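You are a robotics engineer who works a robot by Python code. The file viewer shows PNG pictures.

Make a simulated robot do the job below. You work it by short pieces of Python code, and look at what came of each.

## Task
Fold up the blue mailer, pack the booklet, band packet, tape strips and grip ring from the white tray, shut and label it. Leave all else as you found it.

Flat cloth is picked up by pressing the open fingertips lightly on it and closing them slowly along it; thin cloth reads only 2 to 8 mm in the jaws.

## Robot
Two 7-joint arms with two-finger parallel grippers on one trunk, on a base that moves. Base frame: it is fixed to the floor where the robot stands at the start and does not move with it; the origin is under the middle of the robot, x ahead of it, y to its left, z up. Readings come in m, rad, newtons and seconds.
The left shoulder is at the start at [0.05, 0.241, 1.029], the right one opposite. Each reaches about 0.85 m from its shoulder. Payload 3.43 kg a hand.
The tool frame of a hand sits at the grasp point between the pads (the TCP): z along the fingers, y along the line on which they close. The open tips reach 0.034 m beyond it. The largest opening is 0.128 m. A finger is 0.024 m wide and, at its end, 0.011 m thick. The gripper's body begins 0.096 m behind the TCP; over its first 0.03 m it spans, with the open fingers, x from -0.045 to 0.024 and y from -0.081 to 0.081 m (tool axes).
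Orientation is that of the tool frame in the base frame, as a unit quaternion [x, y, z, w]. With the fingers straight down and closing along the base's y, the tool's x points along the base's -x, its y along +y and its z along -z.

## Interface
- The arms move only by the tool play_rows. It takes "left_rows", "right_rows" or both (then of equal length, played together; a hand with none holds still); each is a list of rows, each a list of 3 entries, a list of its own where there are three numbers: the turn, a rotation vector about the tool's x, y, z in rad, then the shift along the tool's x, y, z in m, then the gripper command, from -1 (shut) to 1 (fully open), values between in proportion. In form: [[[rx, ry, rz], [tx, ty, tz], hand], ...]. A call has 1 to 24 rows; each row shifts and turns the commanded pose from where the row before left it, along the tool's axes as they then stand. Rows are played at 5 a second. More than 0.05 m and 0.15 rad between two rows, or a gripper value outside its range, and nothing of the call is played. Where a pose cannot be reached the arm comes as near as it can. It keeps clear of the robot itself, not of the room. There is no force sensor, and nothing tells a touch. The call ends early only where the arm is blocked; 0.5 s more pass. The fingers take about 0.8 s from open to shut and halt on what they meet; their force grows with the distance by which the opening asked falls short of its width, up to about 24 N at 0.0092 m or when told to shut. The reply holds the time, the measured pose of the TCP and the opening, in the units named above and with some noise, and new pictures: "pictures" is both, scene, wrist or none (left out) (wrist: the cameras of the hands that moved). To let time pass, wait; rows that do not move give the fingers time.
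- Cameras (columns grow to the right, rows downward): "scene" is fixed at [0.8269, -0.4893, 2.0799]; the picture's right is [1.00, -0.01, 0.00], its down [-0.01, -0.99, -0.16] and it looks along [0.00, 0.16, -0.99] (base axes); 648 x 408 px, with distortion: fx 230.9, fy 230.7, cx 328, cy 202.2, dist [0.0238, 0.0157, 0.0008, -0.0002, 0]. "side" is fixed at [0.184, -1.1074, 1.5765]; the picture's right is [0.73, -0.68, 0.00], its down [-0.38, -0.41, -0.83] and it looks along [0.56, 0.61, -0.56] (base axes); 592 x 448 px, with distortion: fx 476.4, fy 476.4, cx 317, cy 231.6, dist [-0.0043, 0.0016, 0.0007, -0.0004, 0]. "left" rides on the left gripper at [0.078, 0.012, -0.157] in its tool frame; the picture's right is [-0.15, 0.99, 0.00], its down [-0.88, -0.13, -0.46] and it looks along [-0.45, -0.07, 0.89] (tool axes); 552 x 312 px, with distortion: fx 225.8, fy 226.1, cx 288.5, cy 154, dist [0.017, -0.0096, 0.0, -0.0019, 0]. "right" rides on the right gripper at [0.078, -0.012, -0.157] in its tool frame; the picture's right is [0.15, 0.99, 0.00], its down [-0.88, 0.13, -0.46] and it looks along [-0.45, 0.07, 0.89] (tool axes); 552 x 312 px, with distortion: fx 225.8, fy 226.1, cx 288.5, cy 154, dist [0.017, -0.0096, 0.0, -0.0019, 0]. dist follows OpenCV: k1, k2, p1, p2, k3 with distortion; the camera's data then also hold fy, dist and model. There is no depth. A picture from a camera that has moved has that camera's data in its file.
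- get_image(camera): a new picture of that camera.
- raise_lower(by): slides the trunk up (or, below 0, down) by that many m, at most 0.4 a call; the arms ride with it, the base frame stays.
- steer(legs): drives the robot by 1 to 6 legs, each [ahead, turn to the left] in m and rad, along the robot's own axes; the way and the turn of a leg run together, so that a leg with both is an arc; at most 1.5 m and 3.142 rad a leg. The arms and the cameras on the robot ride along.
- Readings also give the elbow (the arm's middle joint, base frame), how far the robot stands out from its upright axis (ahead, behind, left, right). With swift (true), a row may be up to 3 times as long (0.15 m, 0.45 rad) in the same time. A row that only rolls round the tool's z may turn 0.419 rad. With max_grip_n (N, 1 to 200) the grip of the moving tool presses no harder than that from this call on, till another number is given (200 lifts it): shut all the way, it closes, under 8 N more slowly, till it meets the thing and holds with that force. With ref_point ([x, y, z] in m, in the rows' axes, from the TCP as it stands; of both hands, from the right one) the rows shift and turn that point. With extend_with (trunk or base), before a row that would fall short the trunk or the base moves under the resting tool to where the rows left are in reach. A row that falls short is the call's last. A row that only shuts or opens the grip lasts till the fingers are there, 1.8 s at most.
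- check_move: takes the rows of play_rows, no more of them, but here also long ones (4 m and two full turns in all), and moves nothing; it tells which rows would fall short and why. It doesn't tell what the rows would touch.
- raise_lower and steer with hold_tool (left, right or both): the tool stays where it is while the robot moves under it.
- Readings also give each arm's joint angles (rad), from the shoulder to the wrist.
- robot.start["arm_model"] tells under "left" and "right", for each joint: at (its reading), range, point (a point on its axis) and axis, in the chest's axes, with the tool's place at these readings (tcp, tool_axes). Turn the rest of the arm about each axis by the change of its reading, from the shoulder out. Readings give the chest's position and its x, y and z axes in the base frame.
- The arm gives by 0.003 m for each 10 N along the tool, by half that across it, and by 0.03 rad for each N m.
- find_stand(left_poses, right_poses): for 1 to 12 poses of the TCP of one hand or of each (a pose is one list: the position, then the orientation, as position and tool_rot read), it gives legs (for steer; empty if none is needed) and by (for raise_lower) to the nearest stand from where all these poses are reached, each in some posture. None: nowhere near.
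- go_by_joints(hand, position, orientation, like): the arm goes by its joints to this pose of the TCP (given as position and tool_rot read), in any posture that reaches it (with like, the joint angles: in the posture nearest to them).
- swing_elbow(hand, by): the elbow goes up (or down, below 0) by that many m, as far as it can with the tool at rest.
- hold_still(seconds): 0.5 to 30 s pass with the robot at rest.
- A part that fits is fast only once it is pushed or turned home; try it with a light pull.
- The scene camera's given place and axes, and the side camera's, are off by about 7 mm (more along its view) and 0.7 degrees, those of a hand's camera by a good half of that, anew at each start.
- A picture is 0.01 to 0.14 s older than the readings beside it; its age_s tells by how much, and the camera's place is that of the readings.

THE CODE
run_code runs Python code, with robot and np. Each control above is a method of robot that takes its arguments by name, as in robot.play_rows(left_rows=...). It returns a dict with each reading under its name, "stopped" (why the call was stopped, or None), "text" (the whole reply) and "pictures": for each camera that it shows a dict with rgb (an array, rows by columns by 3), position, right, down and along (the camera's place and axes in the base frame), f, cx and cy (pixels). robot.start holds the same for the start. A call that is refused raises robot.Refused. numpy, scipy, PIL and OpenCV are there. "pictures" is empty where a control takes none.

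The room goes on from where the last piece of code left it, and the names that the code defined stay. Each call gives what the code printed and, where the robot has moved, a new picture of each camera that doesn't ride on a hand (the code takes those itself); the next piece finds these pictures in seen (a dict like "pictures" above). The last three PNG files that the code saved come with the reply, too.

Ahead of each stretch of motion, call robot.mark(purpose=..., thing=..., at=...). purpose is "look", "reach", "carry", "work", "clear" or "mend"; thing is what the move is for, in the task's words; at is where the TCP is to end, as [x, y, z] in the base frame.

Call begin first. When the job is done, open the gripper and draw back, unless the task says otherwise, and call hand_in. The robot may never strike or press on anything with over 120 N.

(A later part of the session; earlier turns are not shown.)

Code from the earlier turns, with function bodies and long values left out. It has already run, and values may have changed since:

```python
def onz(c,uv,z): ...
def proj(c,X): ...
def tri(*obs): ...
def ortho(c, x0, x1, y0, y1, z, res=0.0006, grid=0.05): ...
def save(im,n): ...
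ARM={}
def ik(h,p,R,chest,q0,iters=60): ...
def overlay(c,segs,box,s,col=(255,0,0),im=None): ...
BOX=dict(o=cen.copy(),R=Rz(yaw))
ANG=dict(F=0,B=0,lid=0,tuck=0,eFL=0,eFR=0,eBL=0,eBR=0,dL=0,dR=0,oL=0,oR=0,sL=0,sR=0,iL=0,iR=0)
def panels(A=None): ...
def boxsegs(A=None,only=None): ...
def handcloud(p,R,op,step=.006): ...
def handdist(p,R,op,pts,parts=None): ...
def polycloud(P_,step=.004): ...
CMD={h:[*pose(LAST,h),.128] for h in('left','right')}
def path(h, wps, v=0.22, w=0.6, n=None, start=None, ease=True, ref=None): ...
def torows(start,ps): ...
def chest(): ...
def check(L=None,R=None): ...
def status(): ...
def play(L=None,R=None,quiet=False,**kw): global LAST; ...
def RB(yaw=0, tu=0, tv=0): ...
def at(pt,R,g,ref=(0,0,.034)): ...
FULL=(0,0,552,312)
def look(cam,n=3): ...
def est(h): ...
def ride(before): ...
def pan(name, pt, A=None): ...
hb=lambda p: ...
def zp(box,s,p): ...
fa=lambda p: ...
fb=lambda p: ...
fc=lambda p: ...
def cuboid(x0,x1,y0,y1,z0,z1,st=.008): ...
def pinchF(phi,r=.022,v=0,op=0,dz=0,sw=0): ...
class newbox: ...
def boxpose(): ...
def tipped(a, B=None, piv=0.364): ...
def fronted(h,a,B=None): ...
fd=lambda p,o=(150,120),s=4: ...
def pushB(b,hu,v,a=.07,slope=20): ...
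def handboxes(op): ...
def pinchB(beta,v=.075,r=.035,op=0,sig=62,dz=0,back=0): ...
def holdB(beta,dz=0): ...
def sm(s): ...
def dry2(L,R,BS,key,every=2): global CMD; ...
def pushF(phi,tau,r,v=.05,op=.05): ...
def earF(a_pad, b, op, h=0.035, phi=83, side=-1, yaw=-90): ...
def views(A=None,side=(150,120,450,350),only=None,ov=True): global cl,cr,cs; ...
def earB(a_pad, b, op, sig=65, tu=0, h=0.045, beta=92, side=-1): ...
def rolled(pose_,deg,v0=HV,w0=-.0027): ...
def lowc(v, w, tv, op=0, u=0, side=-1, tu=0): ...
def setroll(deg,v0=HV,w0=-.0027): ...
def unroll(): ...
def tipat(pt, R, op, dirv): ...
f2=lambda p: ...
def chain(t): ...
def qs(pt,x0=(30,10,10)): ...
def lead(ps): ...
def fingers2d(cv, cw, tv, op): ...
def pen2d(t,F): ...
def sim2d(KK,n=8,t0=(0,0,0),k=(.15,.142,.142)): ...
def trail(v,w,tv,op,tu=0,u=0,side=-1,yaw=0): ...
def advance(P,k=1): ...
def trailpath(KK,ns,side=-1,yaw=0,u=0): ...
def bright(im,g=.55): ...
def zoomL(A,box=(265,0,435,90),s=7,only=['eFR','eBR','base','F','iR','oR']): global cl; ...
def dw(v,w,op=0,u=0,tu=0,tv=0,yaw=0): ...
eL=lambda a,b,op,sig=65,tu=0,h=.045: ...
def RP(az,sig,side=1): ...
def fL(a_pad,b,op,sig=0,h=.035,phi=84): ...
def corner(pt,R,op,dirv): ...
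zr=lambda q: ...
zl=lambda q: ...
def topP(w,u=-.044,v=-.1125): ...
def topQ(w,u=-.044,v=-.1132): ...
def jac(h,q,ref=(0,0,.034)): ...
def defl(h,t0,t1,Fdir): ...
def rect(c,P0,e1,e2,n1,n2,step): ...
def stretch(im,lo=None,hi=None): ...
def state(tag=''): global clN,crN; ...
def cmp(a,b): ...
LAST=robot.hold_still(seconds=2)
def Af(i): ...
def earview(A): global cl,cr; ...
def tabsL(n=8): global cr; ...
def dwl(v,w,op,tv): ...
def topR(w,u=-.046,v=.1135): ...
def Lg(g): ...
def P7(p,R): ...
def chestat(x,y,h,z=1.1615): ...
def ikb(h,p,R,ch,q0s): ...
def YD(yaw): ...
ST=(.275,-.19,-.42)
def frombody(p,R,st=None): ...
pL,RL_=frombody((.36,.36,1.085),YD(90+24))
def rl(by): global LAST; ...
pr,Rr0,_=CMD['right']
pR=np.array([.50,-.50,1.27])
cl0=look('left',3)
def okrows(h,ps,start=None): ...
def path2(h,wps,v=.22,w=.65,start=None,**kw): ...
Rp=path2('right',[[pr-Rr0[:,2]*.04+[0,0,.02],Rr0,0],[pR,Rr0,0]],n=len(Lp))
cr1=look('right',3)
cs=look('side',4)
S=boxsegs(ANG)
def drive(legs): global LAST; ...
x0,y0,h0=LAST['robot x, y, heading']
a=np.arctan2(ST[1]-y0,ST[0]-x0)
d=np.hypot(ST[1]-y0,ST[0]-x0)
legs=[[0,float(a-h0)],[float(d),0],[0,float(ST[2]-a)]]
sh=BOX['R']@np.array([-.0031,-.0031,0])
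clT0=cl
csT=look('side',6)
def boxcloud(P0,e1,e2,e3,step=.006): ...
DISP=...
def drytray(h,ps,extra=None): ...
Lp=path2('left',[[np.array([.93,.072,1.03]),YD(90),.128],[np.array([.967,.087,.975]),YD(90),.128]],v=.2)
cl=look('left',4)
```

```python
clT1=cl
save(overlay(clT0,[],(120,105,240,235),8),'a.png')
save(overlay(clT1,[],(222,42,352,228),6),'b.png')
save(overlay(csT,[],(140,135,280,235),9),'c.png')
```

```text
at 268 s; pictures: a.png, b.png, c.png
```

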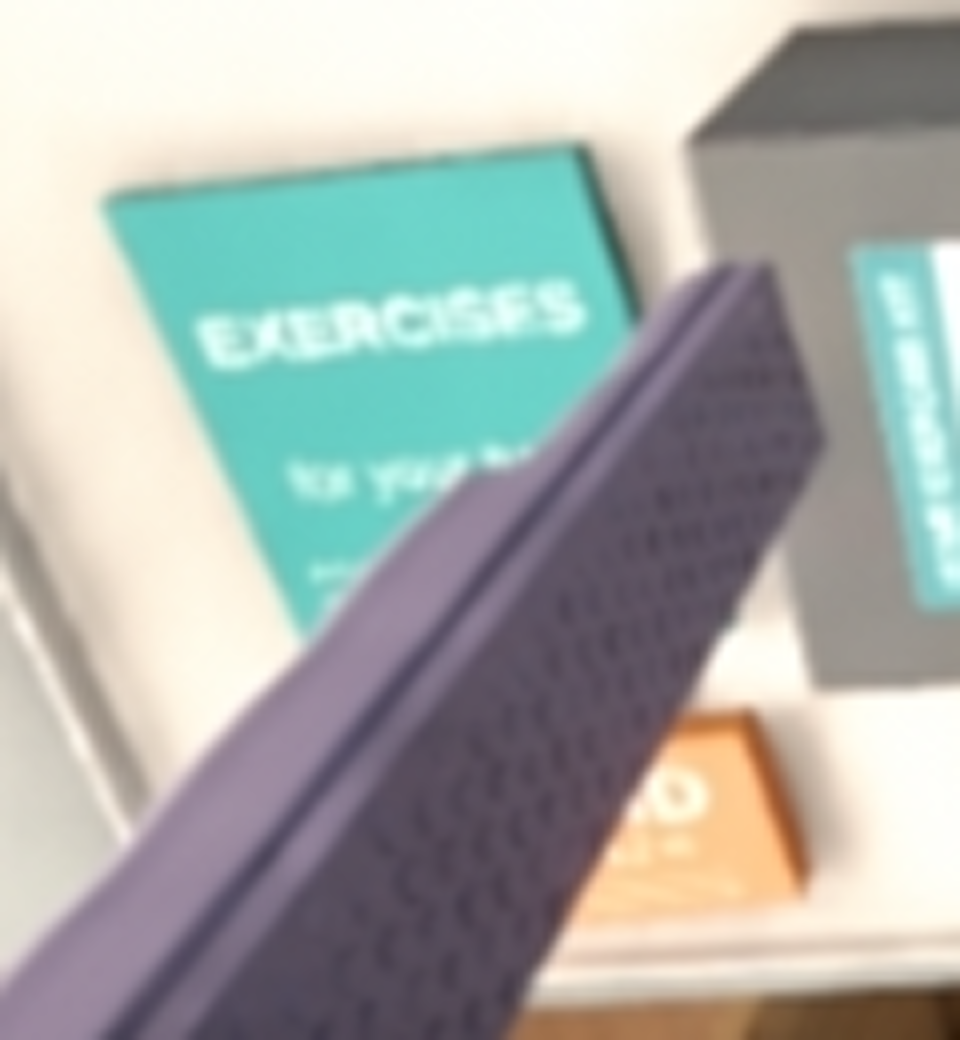

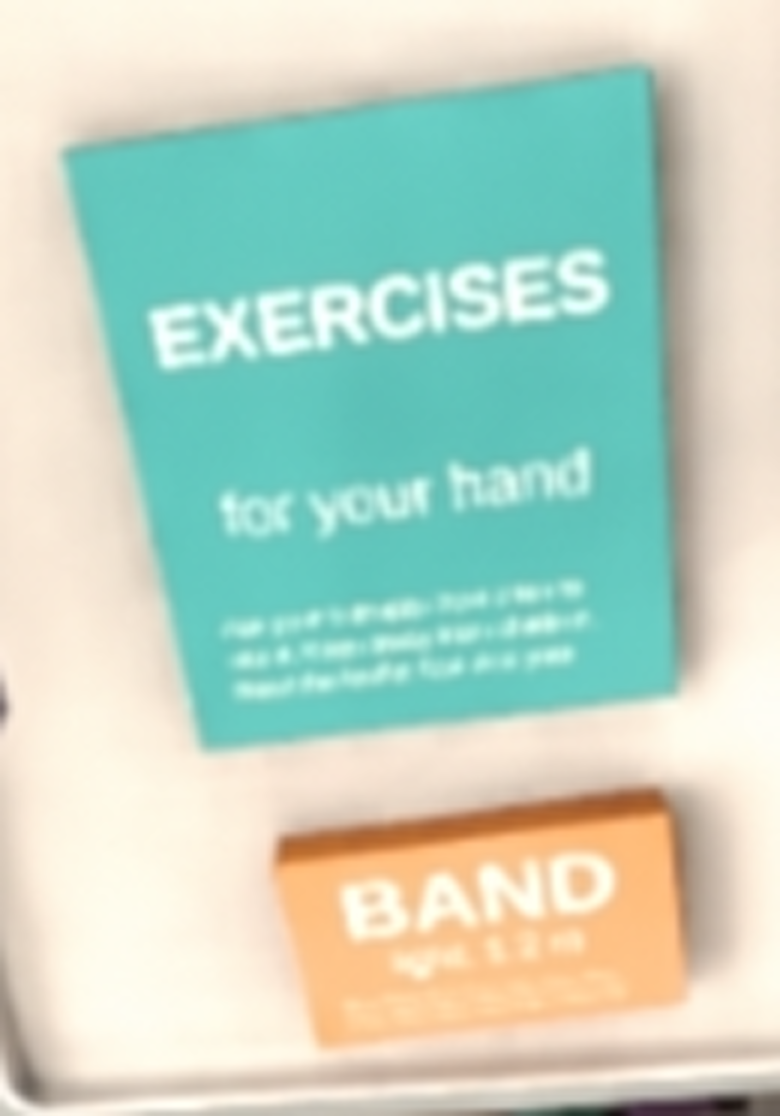

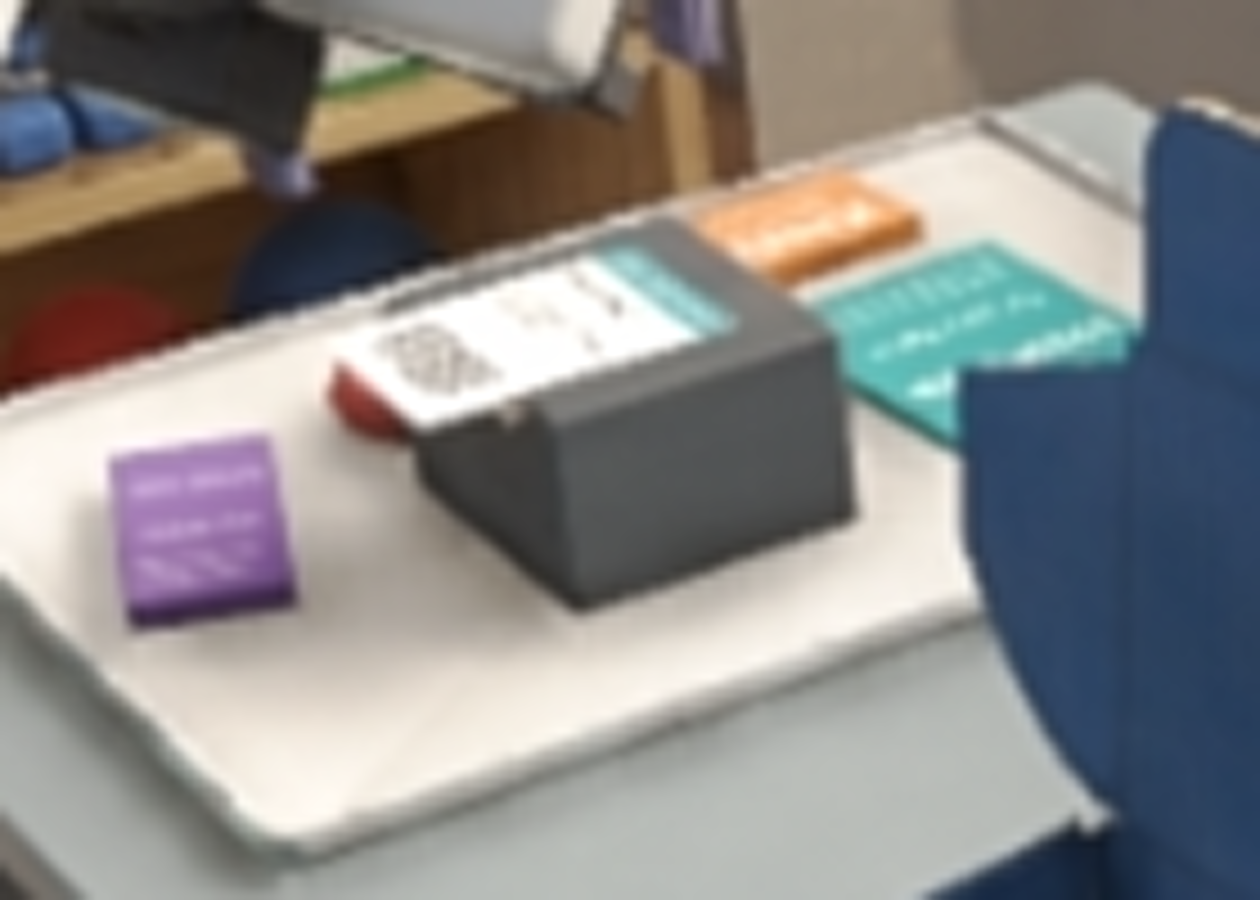

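```python
A0=lambda p:(clT0,zp((120,105),8,p));A1=lambda p:(clT1,zp((222,42),6,p));A2=lambda p:(csT,zp((140,135),9,p))
def T(n,*o):
    X,e=tri(*o);print(n,np.round(X,4),np.round(np.array(e)*1e3,1));return X
b_fr=T('book fr top',A0((101,205)),A1((62,150)))
b_nr=T('book nr top',A0((571,153)),A1((650,66)))
b_fl=T('book fl top',A1((203,753)),A2((992,240)))
T('band nr top',A0((742,725)),A1((667,807)))
T('band nr bot',A0((755,708)),A1((661,788)))
T('band nl top',A0((794,897)),A1((685,998)))
T('band fr top',A1((277,865)),A2((921,211)))
T('band fr bot',A1((279,835)),A2((921,239)))
T('band fl top',A1((320,1048)),A2((838,169)))
# thickness of the booklet: lower corner straight under the upper one
for dz in(0,.003,.004,.005,.006,.008):
    print(dz,np.round((proj(clT0,np.array([b_nr-[0,0,dz]]))[0]-[120,105]+.5)*8-.5))
for z in(.868,.870):
    print([np.round(onz(*A1(p),z),4) for p in[(62,150),(650,66),(678,694),(203,753)]])
A0b=lambda p:(clT0,zp((0,0),2.5,p))
T('disp bot fr',A0((795,26)),A2((858,519)))
T('disp top fr',A0((688,146)),A2((835,335)))
T('disp bot nr',A0b((709,263)),A2((584,612)))
for n,p,q in[('tape nl',(827,488),(110,457)),('tape fl',(761,472),(270,434)),('tape fr',(810,352),(291,578)),('tape nr',(881,370),(128,603))]: T(n,A0b(p),A2(q))
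```

```text
book fr top [1.0221 0.0264 0.8694] [0.7 0.7]
book nr top [0.9177 0.0273 0.8714] [0.4 0.4]
book fl top [1.0246 0.1523 0.8677] [0.3 0.3]
band nr top [0.9235 0.178  0.8725] [0.4 0.4]
band nr bot [0.9233 0.1792 0.8635] [0. 0.]
band nl top [0.9229 0.2295 0.8776] [0. 0.]
band fr top [1.0124 0.1803 0.874 ] [0.1 0.1]
band fr bot [1.0124 0.1808 0.8619] [0.7 0.7]
band fl top [1.0122 0.2365 0.8727] [0.1 0.1]
0 [570. 151.]
0.003 [575. 146.]
0.004 [577. 145.]
0.005 [579. 143.]
0.006 [581. 142.]
0.008 [584. 139.]
[array([1.0227, 0.0258, 0.868 ]), array([0.9173, 0.0271, 0.868 ]), array([0.9188, 0.1527, 0.868 ]), array([1.0243, 0.1524, 0.868 ])]
[array([1.0222, 0.0257, 0.87  ]), array([0.9177, 0.0269, 0.87  ]), array([0.9191, 0.1516, 0.87  ]), array([1.0238, 0.1513, 0.87  ])]
disp bot fr [0.8655 0.0088 0.8643] [0.4 0.4]
disp top fr [0.8658 0.0109 0.9333] [0.6 0.6]
disp bot nr [0.76   0.016  0.8658] [1.9 1.9]
tape nl [0.6902 0.2055 0.874 ] [0.8 0.8]
tape fl [0.7404 0.1849 0.8728] [0. 0.]
tape fr [0.6961 0.0867 0.8734] [0.3 0.3]
tape nr [0.6476 0.1059 0.875 ] [0.4 0.4]
at 268 s; pictures: none, as the robot has not moved
```

```python
RBK=YD(89.3)
pbk=np.array([.9695,.0893,.8955])
robot.mark(purpose='reach',thing='booklet',at=list(map(float,pbk)))
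Lp=path2('left',[[pbk+[0,0,.025],RBK,.124],[pbk,RBK,.122]],v=.075)
play(L=Lp,max_grip_n=14)
print(LAST['left_position'])
cl=look('left',2);cs=look('side',3)
save(overlay(cl,[],(140,20,440,250),4),'a.png')
save(overlay(cs,[],(200,125,300,205),10),'b.png')
```

```text
t 270.2
  left uvw [335.3428 472.9088  36.2   ] err(box,mm) [ 0.2 -0.6  3. ] rot [ 0.004  0.001 -0.006] open 0.1215
  right uvw [-139.083     7.9886  408.    ] err(box,mm) [-1.1 -0.1  0.3] rot [ 0.002 -0.001 -0.   ] open 0.0
[0.9698, 0.0887, 0.8985]
at 270 s; pictures: scene, side, a.png, b.png
```

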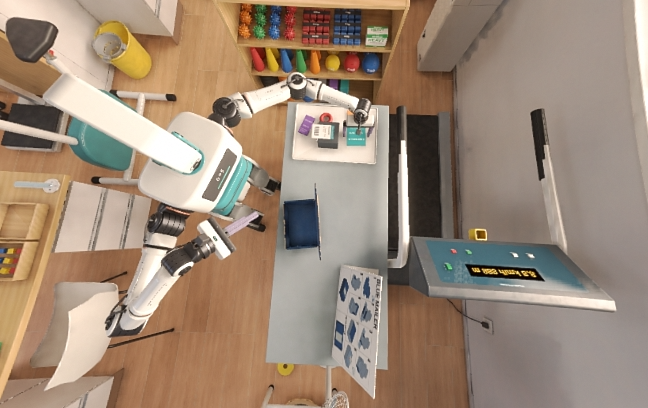

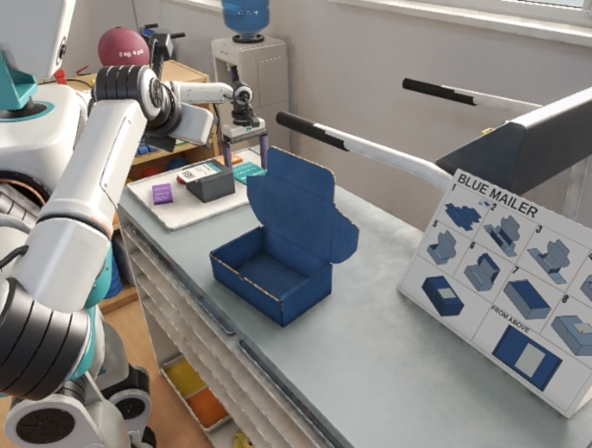

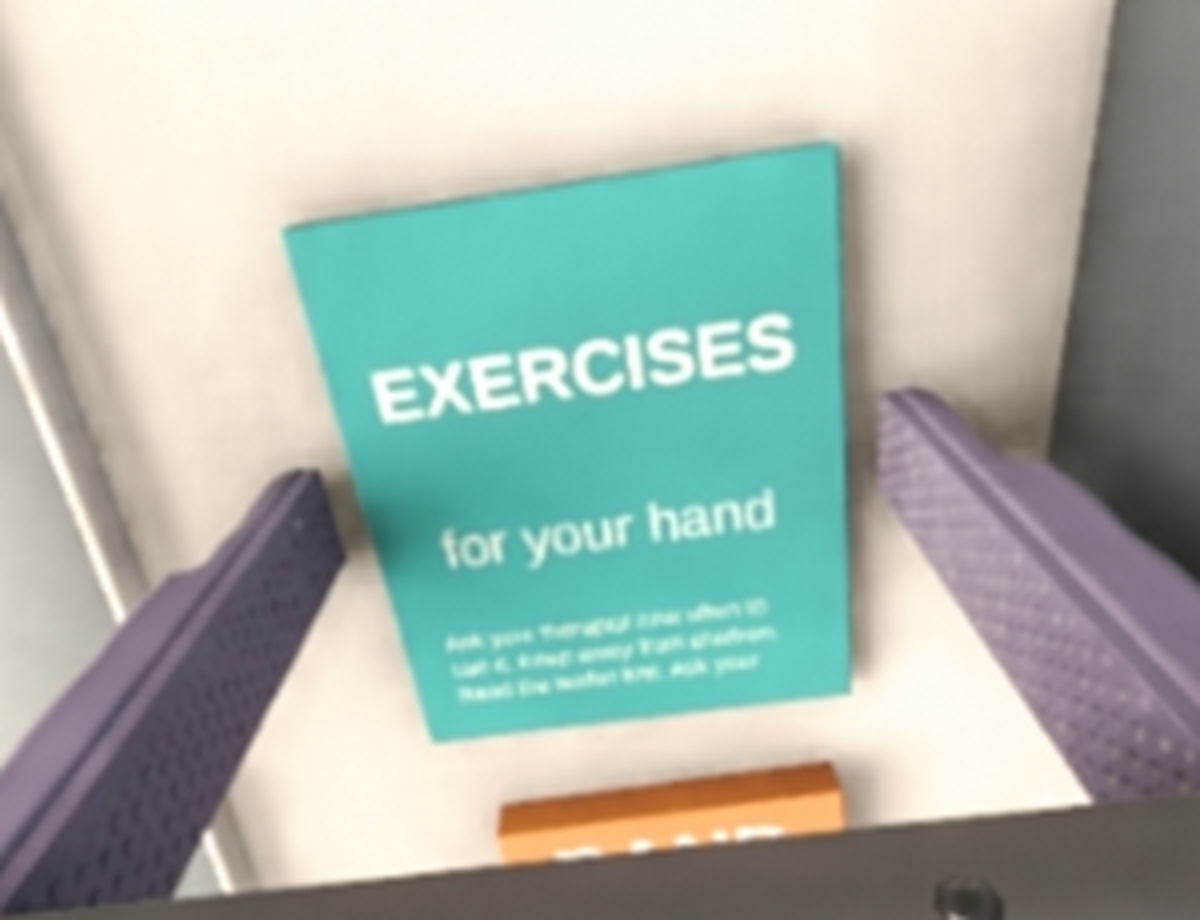

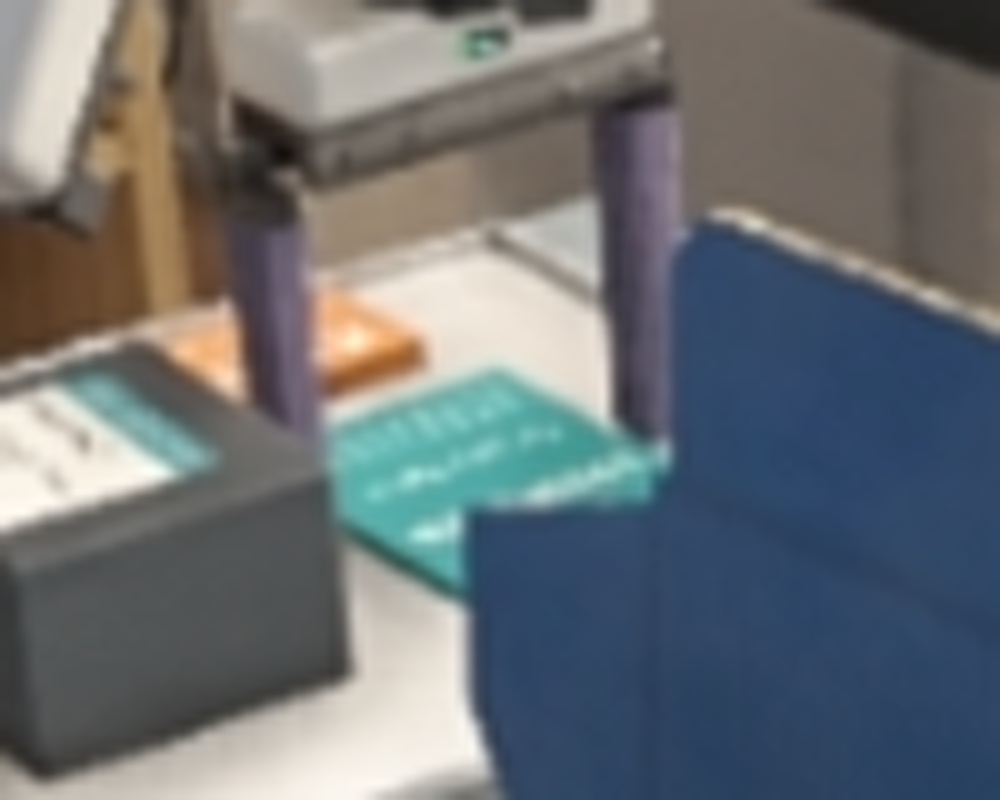

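```python
pbk2=pbk+[0,0,-.0008]
play(L=[[pbk2,RBK,.085]],max_grip_n=14)
print(LAST['left_position'])
cl=look('left',2)
save(overlay(cl,[],(140,20,440,250),4),'a.png')
```

```text
t 271.4
  left uvw [335.5071 472.4929  36.1   ] err(box,mm) [ 0.4 -1.   3.7] rot [ 0.     0.    -0.006] open 0.1047
  right uvw [-139.1914    7.8977  408.1   ] err(box,mm) [-1.2 -0.2  0.4] rot [ 0.002 -0.001 -0.   ] open 0.0
[0.97, 0.0883, 0.8984]
at 271 s; pictures: scene, side, a.png
```

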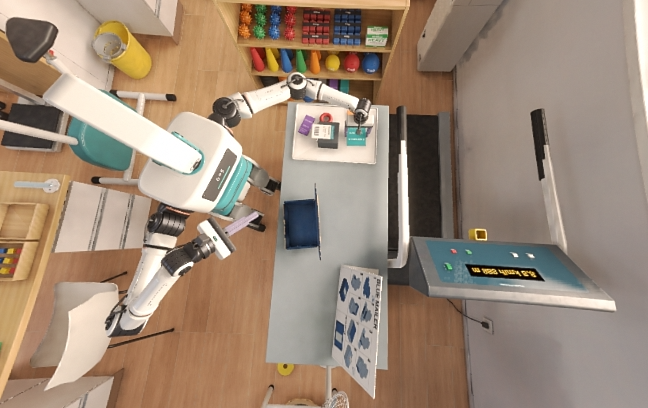

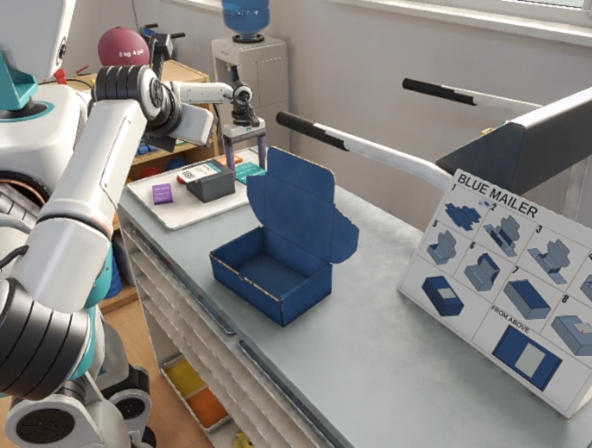

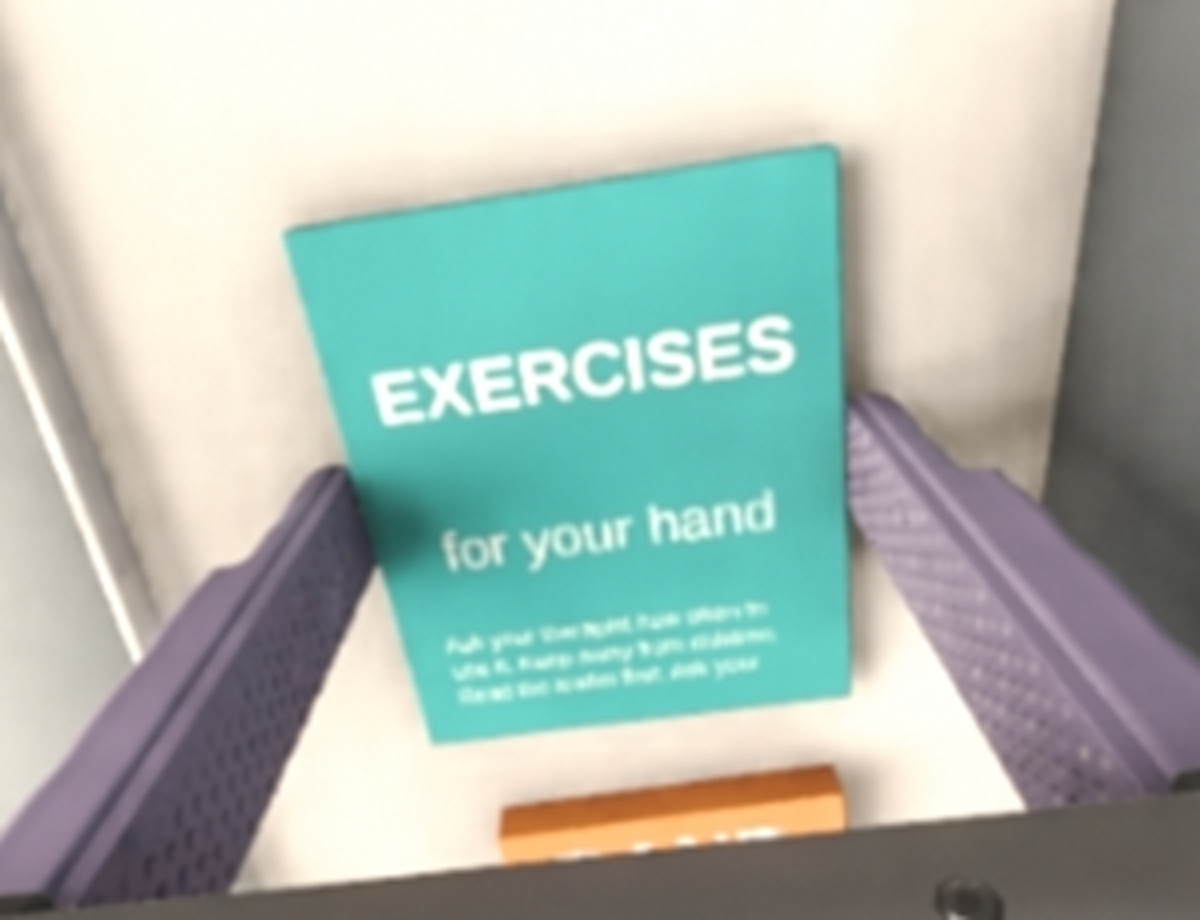

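```python
from scipy.spatial import cKDTree
def held(sx,sy,z0,z1):
    C=boxcloud((-sx/2,-sy/2,z0),(sx,0,0),(0,sy,0),(0,0,z1-z0),.004)
    tb=cKDTree(np.vstack([polycloud(v) for v in panels(ANG).values()]));td=cKDTree(DISP)
    return lambda p,R,g:'held: box %.0f disp %.0f'%(tb.query(p+C@R.T)[0].min()*1e3,td.query(p+C@R.T)[0].min()*1e3)
g=.085
Lp=path2('left',[[pbk2+[0,0,.035],RBK,g],[np.array([.955,.06,.995]),YD(85),g],[np.array([.80,-.08,1.005]),YD(50),g],at((-.025,.21,.108),RB(12),g),at((-.01,.08,.105),RB(1),g),at((.002,0,.092),RB(0),g)],v=.2)
drytray('left',Lp,held(.126,.105,.028,.034))
print(check(L=Lp))
```

```text
0 [0.97  0.089 0.923] g0.085 ik 0/0.00 mg0.53(j6) disp 39 box 292 hh 558 held: box 327 disp 45
 1 [0.968 0.086 0.952] g0.085 ik 0/0.00 mg0.49(j6) disp 45 box 291 hh 545 held: box 315 disp 45
 2 [0.962 0.072 0.983] g0.085 ik 0/0.00 mg0.44(j6) disp 41 box 282 hh 524 held: box 295 disp 41
 3 [0.953 0.057 0.996] g0.085 ik 0/0.00 mg0.43(j6) disp 39 box 268 hh 503 held: box 276 disp 37
 4 [0.938 0.039 0.999] g0.085 ik 0/0.00 mg0.43(j6) disp 31 box 245 hh 477 held: box 255 disp 29
 5 [0.916 0.017 1.001] g0.085 ik 0/0.00 mg0.43(j6) disp 28 box 217 hh 443 held: box 229 disp 28
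 6 [ 0.888 -0.008  1.003] g0.085 ik 0/0.00 mg0.43(j6) disp 30 box 187 hh 405 held: box 199 disp 30
 7 [ 0.855 -0.035  1.004] g0.085 ik 0/0.00 mg0.43(j6) disp 32 box 157 hh 364 held: box 163 disp 31
 8 [ 0.822 -0.062  1.005] g0.085 ik 0/0.00 mg0.43(j6) disp 46 box 127 hh 325 held: box 120 disp 32
 9 [ 0.79  -0.088  1.005] g0.085 ik 0/0.00 mg0.44(j6) disp 64 box 111 hh 287 held: box 77 disp 36
10 [ 0.752 -0.11   1.005] g0.085 ik 0/0.00 mg0.45(j6) disp 88 box 75 hh 245 held: box 47 disp 52
11 [ 0.71  -0.132  1.005] g0.085 ik 0/0.00 mg0.38(j4) disp 121 box 46 hh 207 held: box 56 disp 78
12 [ 0.672 -0.154  1.005] g0.085 ik 0/0.00 mg0.30(j4) disp 156 box 49 hh 180 held: box 58 disp 111
13 [ 0.645 -0.177  1.005] g0.085 ik 0/0.00 mg0.27(j4) disp 186 box 70 hh 159 held: box 46 disp 143
14 [ 0.634 -0.203  1.004] g0.085 ik 0/0.00 mg0.30(j4) disp 208 box 51 hh 141 held: box 39 disp 169
15 [ 0.636 -0.232  1.004] g0.085 ik 0/0.00 mg0.39(j4) disp 229 box 32 hh 115 held: box 31 disp 196
16 [ 0.644 -0.266  1.003] g0.085 ik 0/0.00 mg0.51(j4) disp 253 box 30 hh 89 held: box 30 disp 226
17 [ 0.652 -0.299  1.003] g0.085 ik 0/0.00 mg0.59(j6) disp 279 box 48 hh 71 held: box 29 disp 257
18 [ 0.659 -0.33   1.001] g0.085 ik 0/0.00 mg0.59(j6) disp 304 box 29 hh 59 held: box 28 disp 288
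19 [ 0.666 -0.358  0.999] g0.085 ik 0/0.00 mg0.58(j6) disp 329 box 26 hh 58 held: box 26 disp 315
20 [ 0.672 -0.385  0.994] g0.085 ik 0/0.00 mg0.53(j2) disp 353 box 37 hh 61 held: box 21 disp 341
21 [ 0.679 -0.411  0.988] g0.085 ik 0/0.00 mg0.45(j2) disp 376 box 45 hh 66 held: box 17 disp 367
every row is in reach
at 271 s; pictures: scene, side
```

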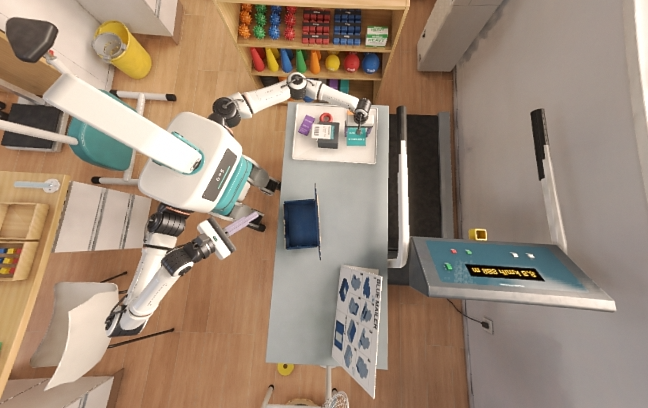

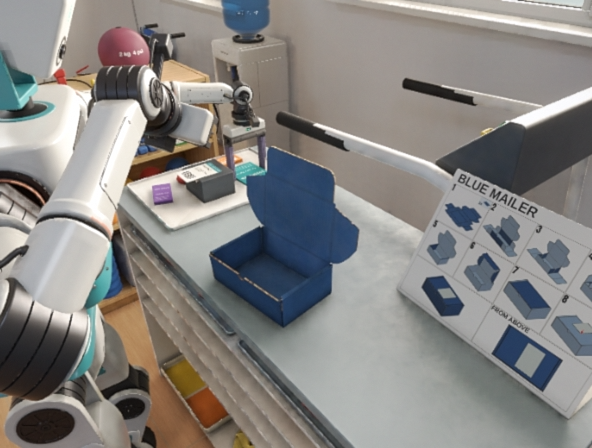

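```python
def armclear(h,ps,A=None,q=None,ch=None):
    tb=cKDTree(np.vstack([polycloud(v) for v in panels(A or ANG).values()]));q=np.array(LAST[h+'_joint angles']) if q is None else q;out=[]
    for p,R,g in ps:
        q,ep,er,mg,pts=ik(h,p,R,ch or chest(),q,30)
        out.append(int(min(tb.query(np.linspace(pts[3],pts[5],12))[0].min()-.045,tb.query(pts[3])[0]-.06)*1e3))
    return out
down=path2('left',[at((.003,0,.0),RB(0),g)],v=.08,start=Lp[-1])
print(armclear('left',Lp+down))
robot.mark(purpose='carry',thing='booklet',at=list(map(float,down[-1][0])))
play(L=Lp)
cl=look('left',3);cs=look('side',3)
S=boxsegs(ANG)
save(overlay(cl,S,FULL,2.5),'a.png');save(overlay(cs,S,(170,120,420,350),4),'b.png')
```

```text
[339, 346, 348, 342, 328, 304, 275, 245, 217, 194, 173, 162, 158, 157, 149, 133, 115, 101, 93, 86, 80, 74, 67, 60, 52, 46, 42, 39, 37]
t 276.3
  left uvw [ -0.3929   0.6731 126.4   ] err(box,mm) [-2.4  0.7  0.4] rot [ 0.    -0.002 -0.009] open 0.1047
  right uvw [-138.6584    8.2526  408.    ] err(box,mm) [-0.7  0.1  0.3] rot [0.003 0.002 0.002] open 0.0
at 276 s; pictures: scene, side, a.png, b.png
```

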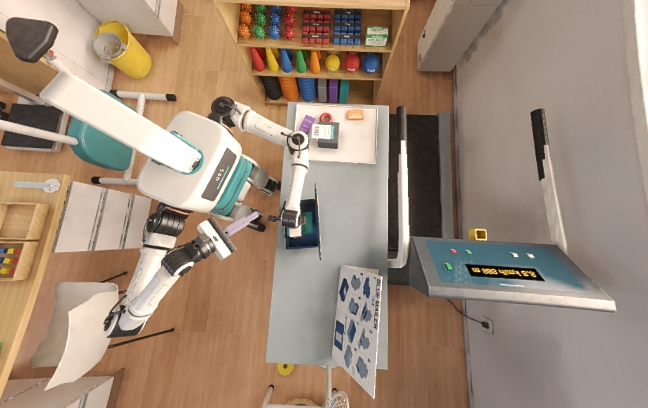

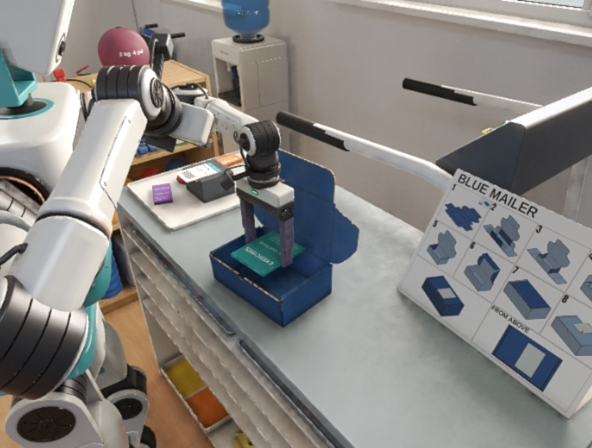

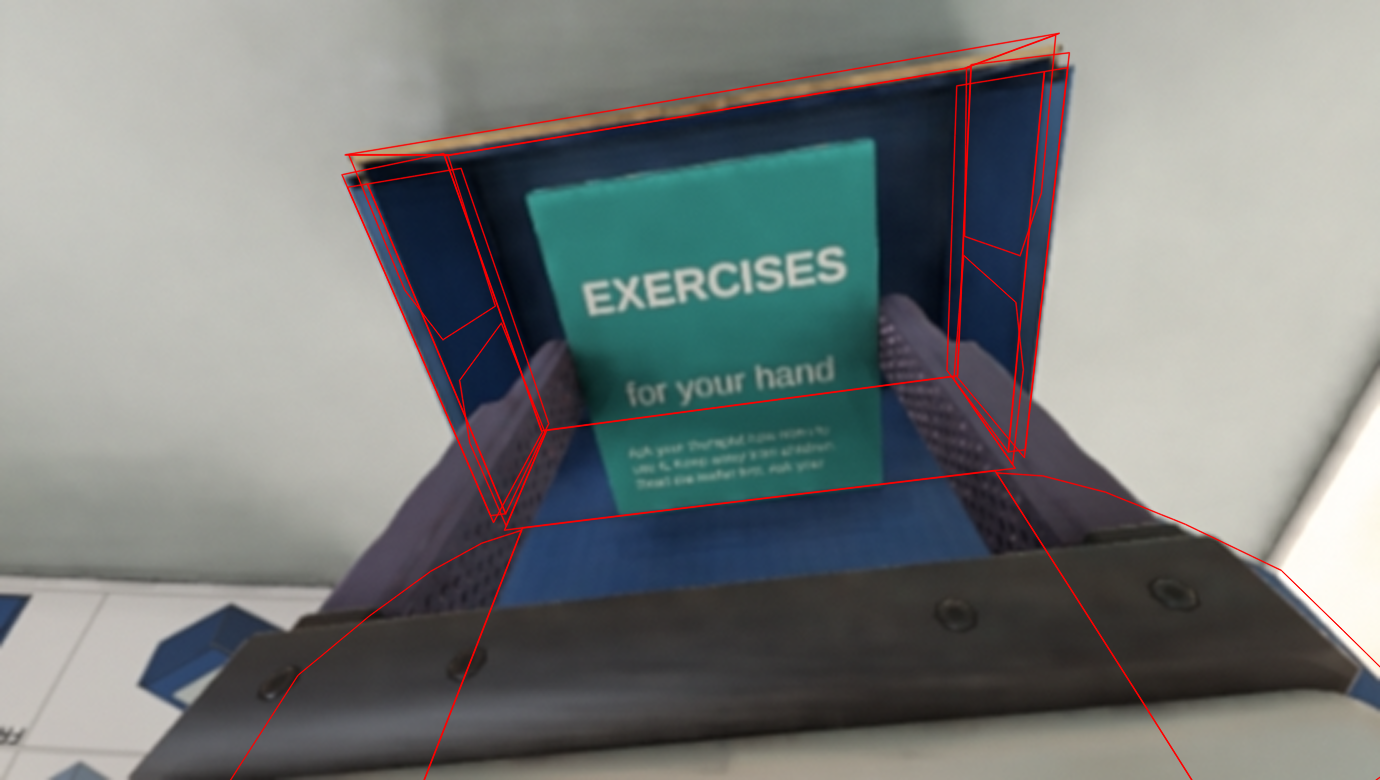

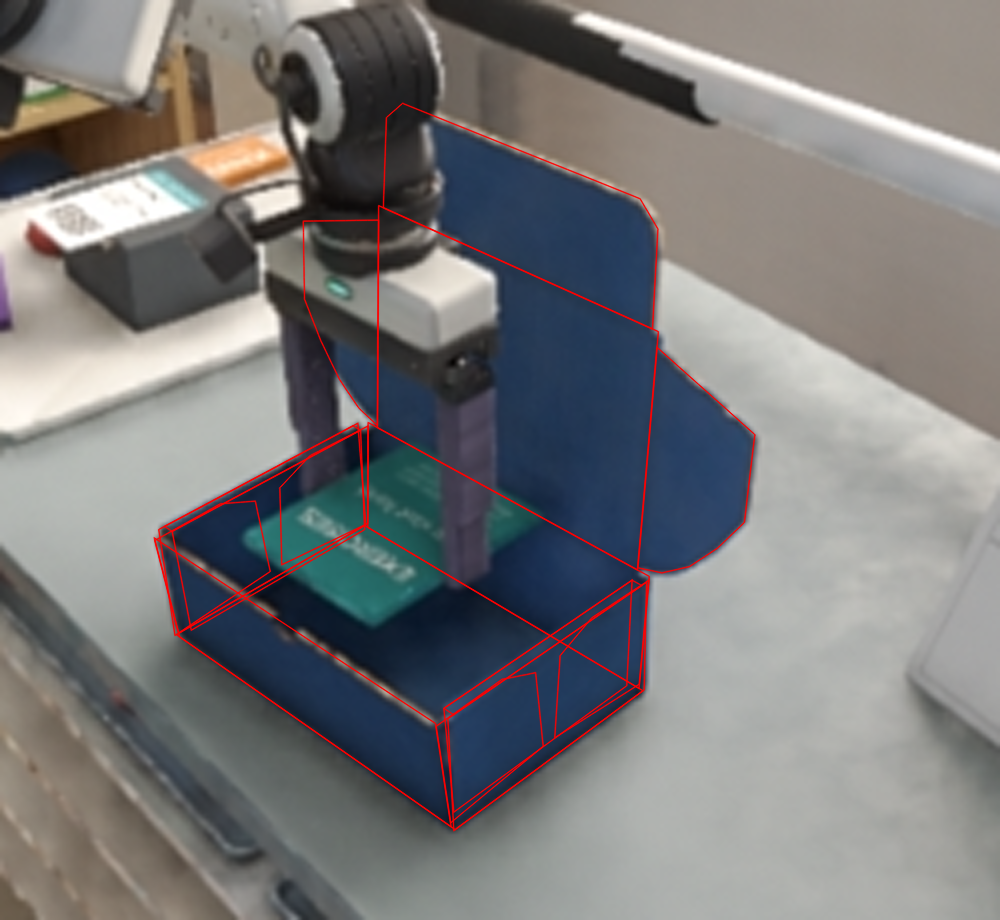

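```python
down=path2('left',[at((.0055,0,.02),RB(.4),g),at((.0055,0,.0005),RB(.4),g)],v=.085)
play(L=down)
cl=look('left',2);save(overlay(cl,[],(100,20,460,250),3),'a.png')
pB=CMD['left'][0].copy();RBx=CMD['left'][1].copy()
robot.mark(purpose='clear',thing='booklet',at=list(map(float,pB+[0,0,.1])))
play(L=[[pB,RBx,.12]])
cl=look('left',2);save(overlay(cl,[],(100,20,460,250),3),'b.png')
```

```text
t 278.1
  left uvw [ 4.5109  1.6494 33.9   ] err(box,mm) [-1.   1.6 -0.6] rot [ 0.002  0.    -0.004] open 0.1047
  right uvw [-138.6758    8.0533  408.1   ] err(box,mm) [-0.7 -0.1  0.4] rot [0.003 0.002 0.002] open 0.0
t 278.8
  left uvw [ 4.3764  1.2596 34.2   ] err(box,mm) [-1.1  1.3 -0.3] rot [ 0.002  0.    -0.004] open 0.12
  right uvw [-138.6846    7.9537  408.    ] err(box,mm) [-0.7 -0.2  0.3] rot [0.003 0.002 0.002] open 0.0
at 279 s; pictures: scene, side, a.png, b.png
```

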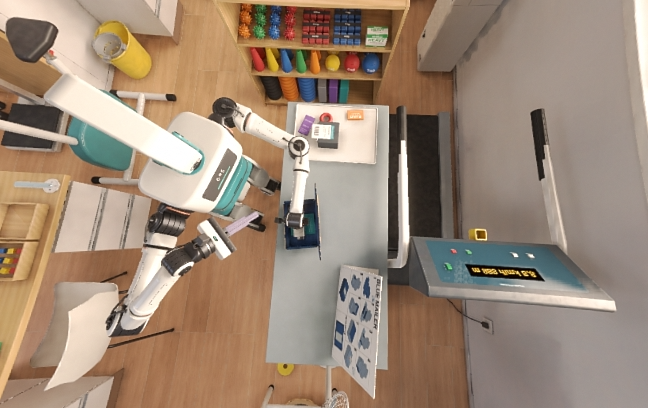

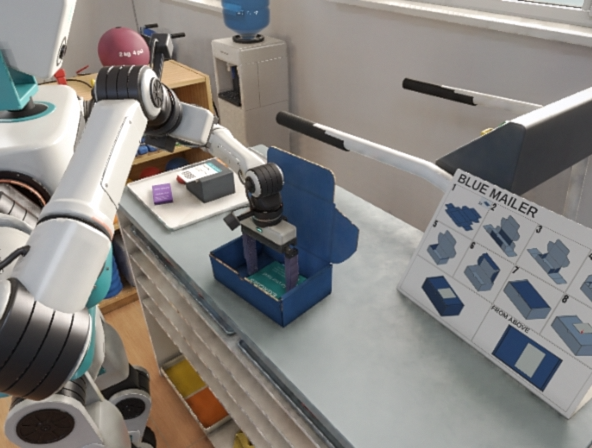

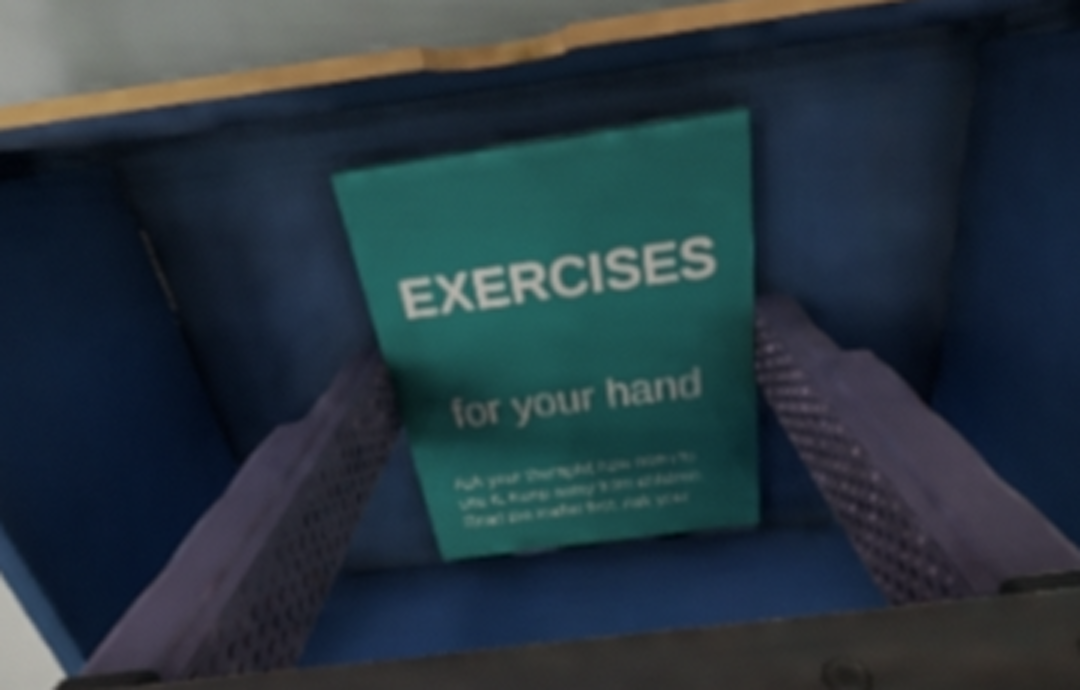

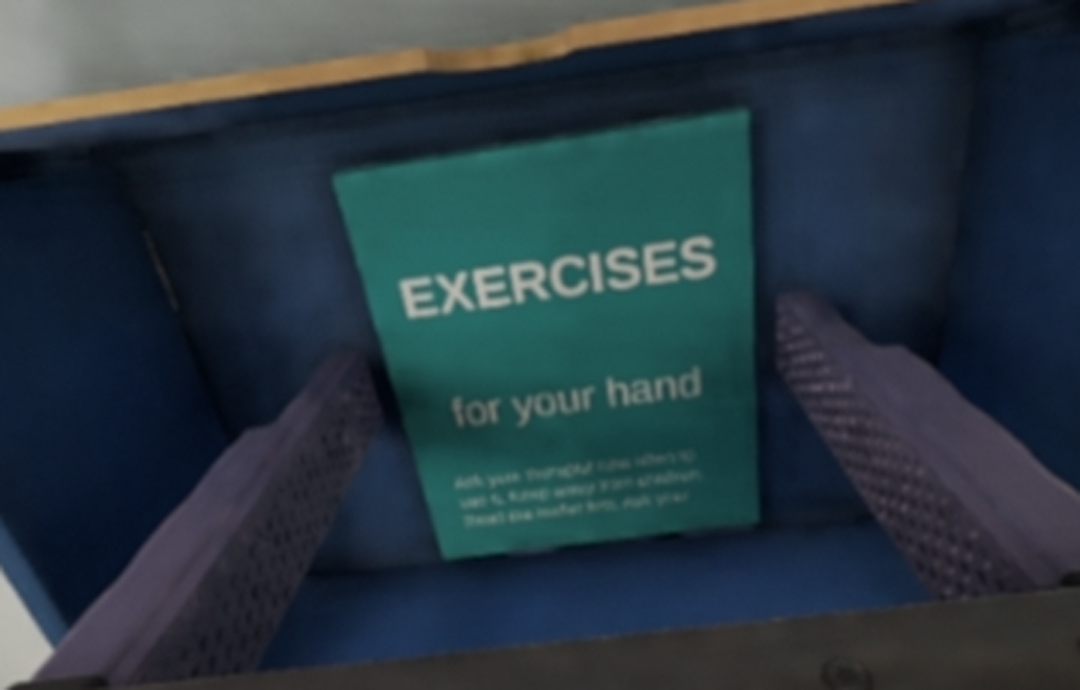

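```python
pbd=np.array([.967,.2075,.8965]);RBD=YD(91)
Lp=path2('left',[at((.003,.002,.06),RB(0),.12),at((-.002,.035,.10),RB(0),.12),at((-.015,.20,.108),RB(10),.115),[np.array([.76,-.03,1.005]),YD(48),.11],[np.array([.935,.18,.995]),YD(85),.11],[pbd+[0,0,.045],RBD,.11]],v=.22)
Lp+=path2('left',[[pbd,RBD,.11]],v=.085,start=Lp[-1])
drytray('left',Lp);print(armclear('left',Lp));print(check(L=Lp))
```

```text
0 [ 0.682 -0.411  0.93 ] g0.120 ik 0/0.00 mg0.45(j2) disp 353 box 33 hh 87 
 1 [ 0.679 -0.409  0.959] g0.120 ik 0/0.00 mg0.46(j2) disp 353 box 38 hh 71 
 2 [ 0.675 -0.39   0.99 ] g0.120 ik 0/0.00 mg0.52(j2) disp 339 box 24 hh 63 
 3 [ 0.669 -0.362  0.998] g0.119 ik 0/0.00 mg0.57(j6) disp 316 box 25 hh 59 
 4 [ 0.661 -0.328  1.001] g0.118 ik 0/0.00 mg0.59(j6) disp 288 box 37 hh 62 
 5 [ 0.653 -0.289  1.003] g0.117 ik 0/0.00 mg0.59(j6) disp 256 box 52 hh 79 
 6 [ 0.647 -0.246  1.004] g0.116 ik 0/0.00 mg0.45(j4) disp 224 box 31 hh 107 
 7 [ 0.645 -0.206  1.004] g0.115 ik 0/0.00 mg0.33(j4) disp 195 box 38 hh 141 
 8 [ 0.656 -0.168  1.005] g0.114 ik 0/0.00 mg0.27(j4) disp 166 box 53 hh 170 
 9 [ 0.679 -0.13   1.005] g0.113 ik 0/0.00 mg0.27(j4) disp 129 box 50 hh 203 
10 [ 0.709 -0.092  1.005] g0.112 ik 0/0.00 mg0.31(j4) disp 90 box 74 hh 241 
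11 [ 0.74  -0.056  1.005] g0.111 ik 0/0.00 mg0.39(j4) disp 54 box 116 hh 284 
12 [ 0.767 -0.02   1.005] g0.110 ik 0/0.00 mg0.40(j6) disp 34 box 156 hh 327 
13 [0.795 0.017 1.005] g0.110 ik 0/0.00 mg0.39(j6) disp 32 box 180 hh 374 
14 [0.822 0.052 1.004] g0.110 ik 0/0.00 mg0.38(j6) disp 31 box 214 hh 419 
15 [0.85  0.086 1.003] g0.110 ik 0/0.00 mg0.38(j6) disp 30 box 251 hh 459 
16 [0.875 0.116 1.001] g0.110 ik 0/0.00 mg0.38(j6) disp 28 box 287 hh 497 
17 [0.899 0.143 0.999] g0.110 ik 0/0.00 mg0.39(j6) disp 33 box 315 hh 532 
18 [0.92  0.165 0.997] g0.110 ik 0/0.00 mg0.40(j6) disp 45 box 340 hh 563 
19 [0.938 0.182 0.994] g0.110 ik 0/0.00 mg0.41(j6) disp 57 box 362 hh 589 
20 [0.953 0.196 0.973] g0.110 ik 0/0.00 mg0.46(j6) disp 66 box 377 hh 614 
21 [0.967 0.208 0.942] g0.110 ik 0/0.00 mg0.53(j6) disp 77 box 391 hh 639 
22 [0.967 0.208 0.932] g0.110 ik 0/0.00 mg0.54(j6) disp 76 box 390 hh 641 
23 [0.967 0.208 0.919] g0.110 ik 0/0.00 mg0.57(j6) disp 75 box 389 hh 644 
24 [0.967 0.208 0.906] g0.110 ik 0/0.00 mg0.59(j6) disp 75 box 389 hh 647 
25 [0.967 0.208 0.896] g0.110 ik 0/0.00 mg0.60(j4) disp 75 box 389 hh 650 
[41, 54, 74, 83, 91, 102, 121, 140, 157, 174, 193, 213, 238, 269, 302, 335, 367, 396, 415, 425, 421, 397, 394, 390, 385, 381]
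every row is in reach
at 279 s; pictures: scene, side
```

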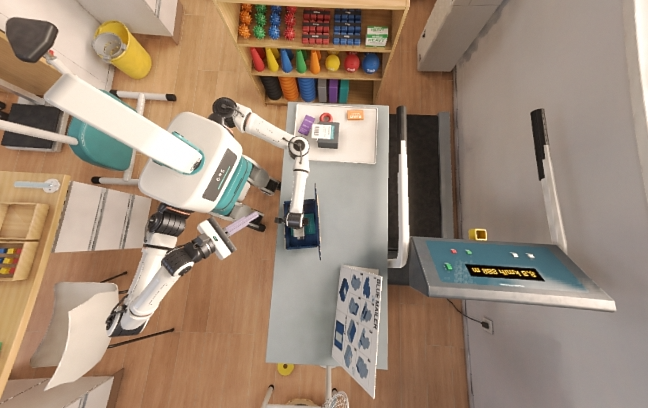

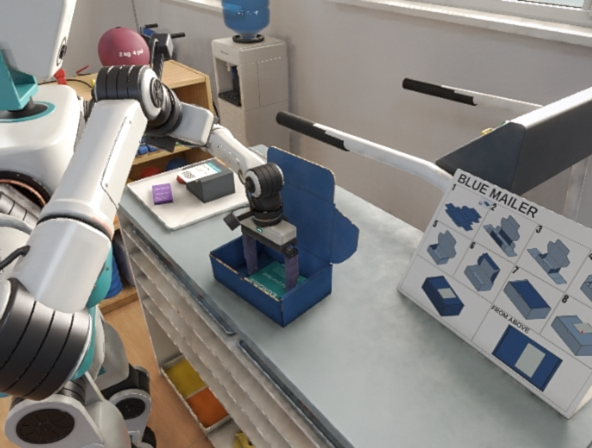

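```python
Lp=Lp[:22]+[[pbd+[0,0,.018],RBD,.11],[pbd,RBD,.11]]
robot.mark(purpose='reach',thing='band packet',at=list(map(float,pbd)))
play(L=Lp);print(LAST['left_position'])
cl=look('left',3);clT2=cl
save(overlay(cl,[],FULL,2.5),'a.png')
```

```text
t 284.1
  left uvw [342.9548 590.8943  49.    ] err(box,mm) [ 0.  -0.6 14.8] rot [-0.004  0.016 -0.003] open 0.1095
  right uvw [-140.6084    6.6163  406.6   ] err(box,mm) [-2.7 -1.5 -1.1] rot [ 0.002 -0.001 -0.   ] open 0.0
[0.9671, 0.2069, 0.9113]
at 284 s; pictures: scene, side, a.png
```

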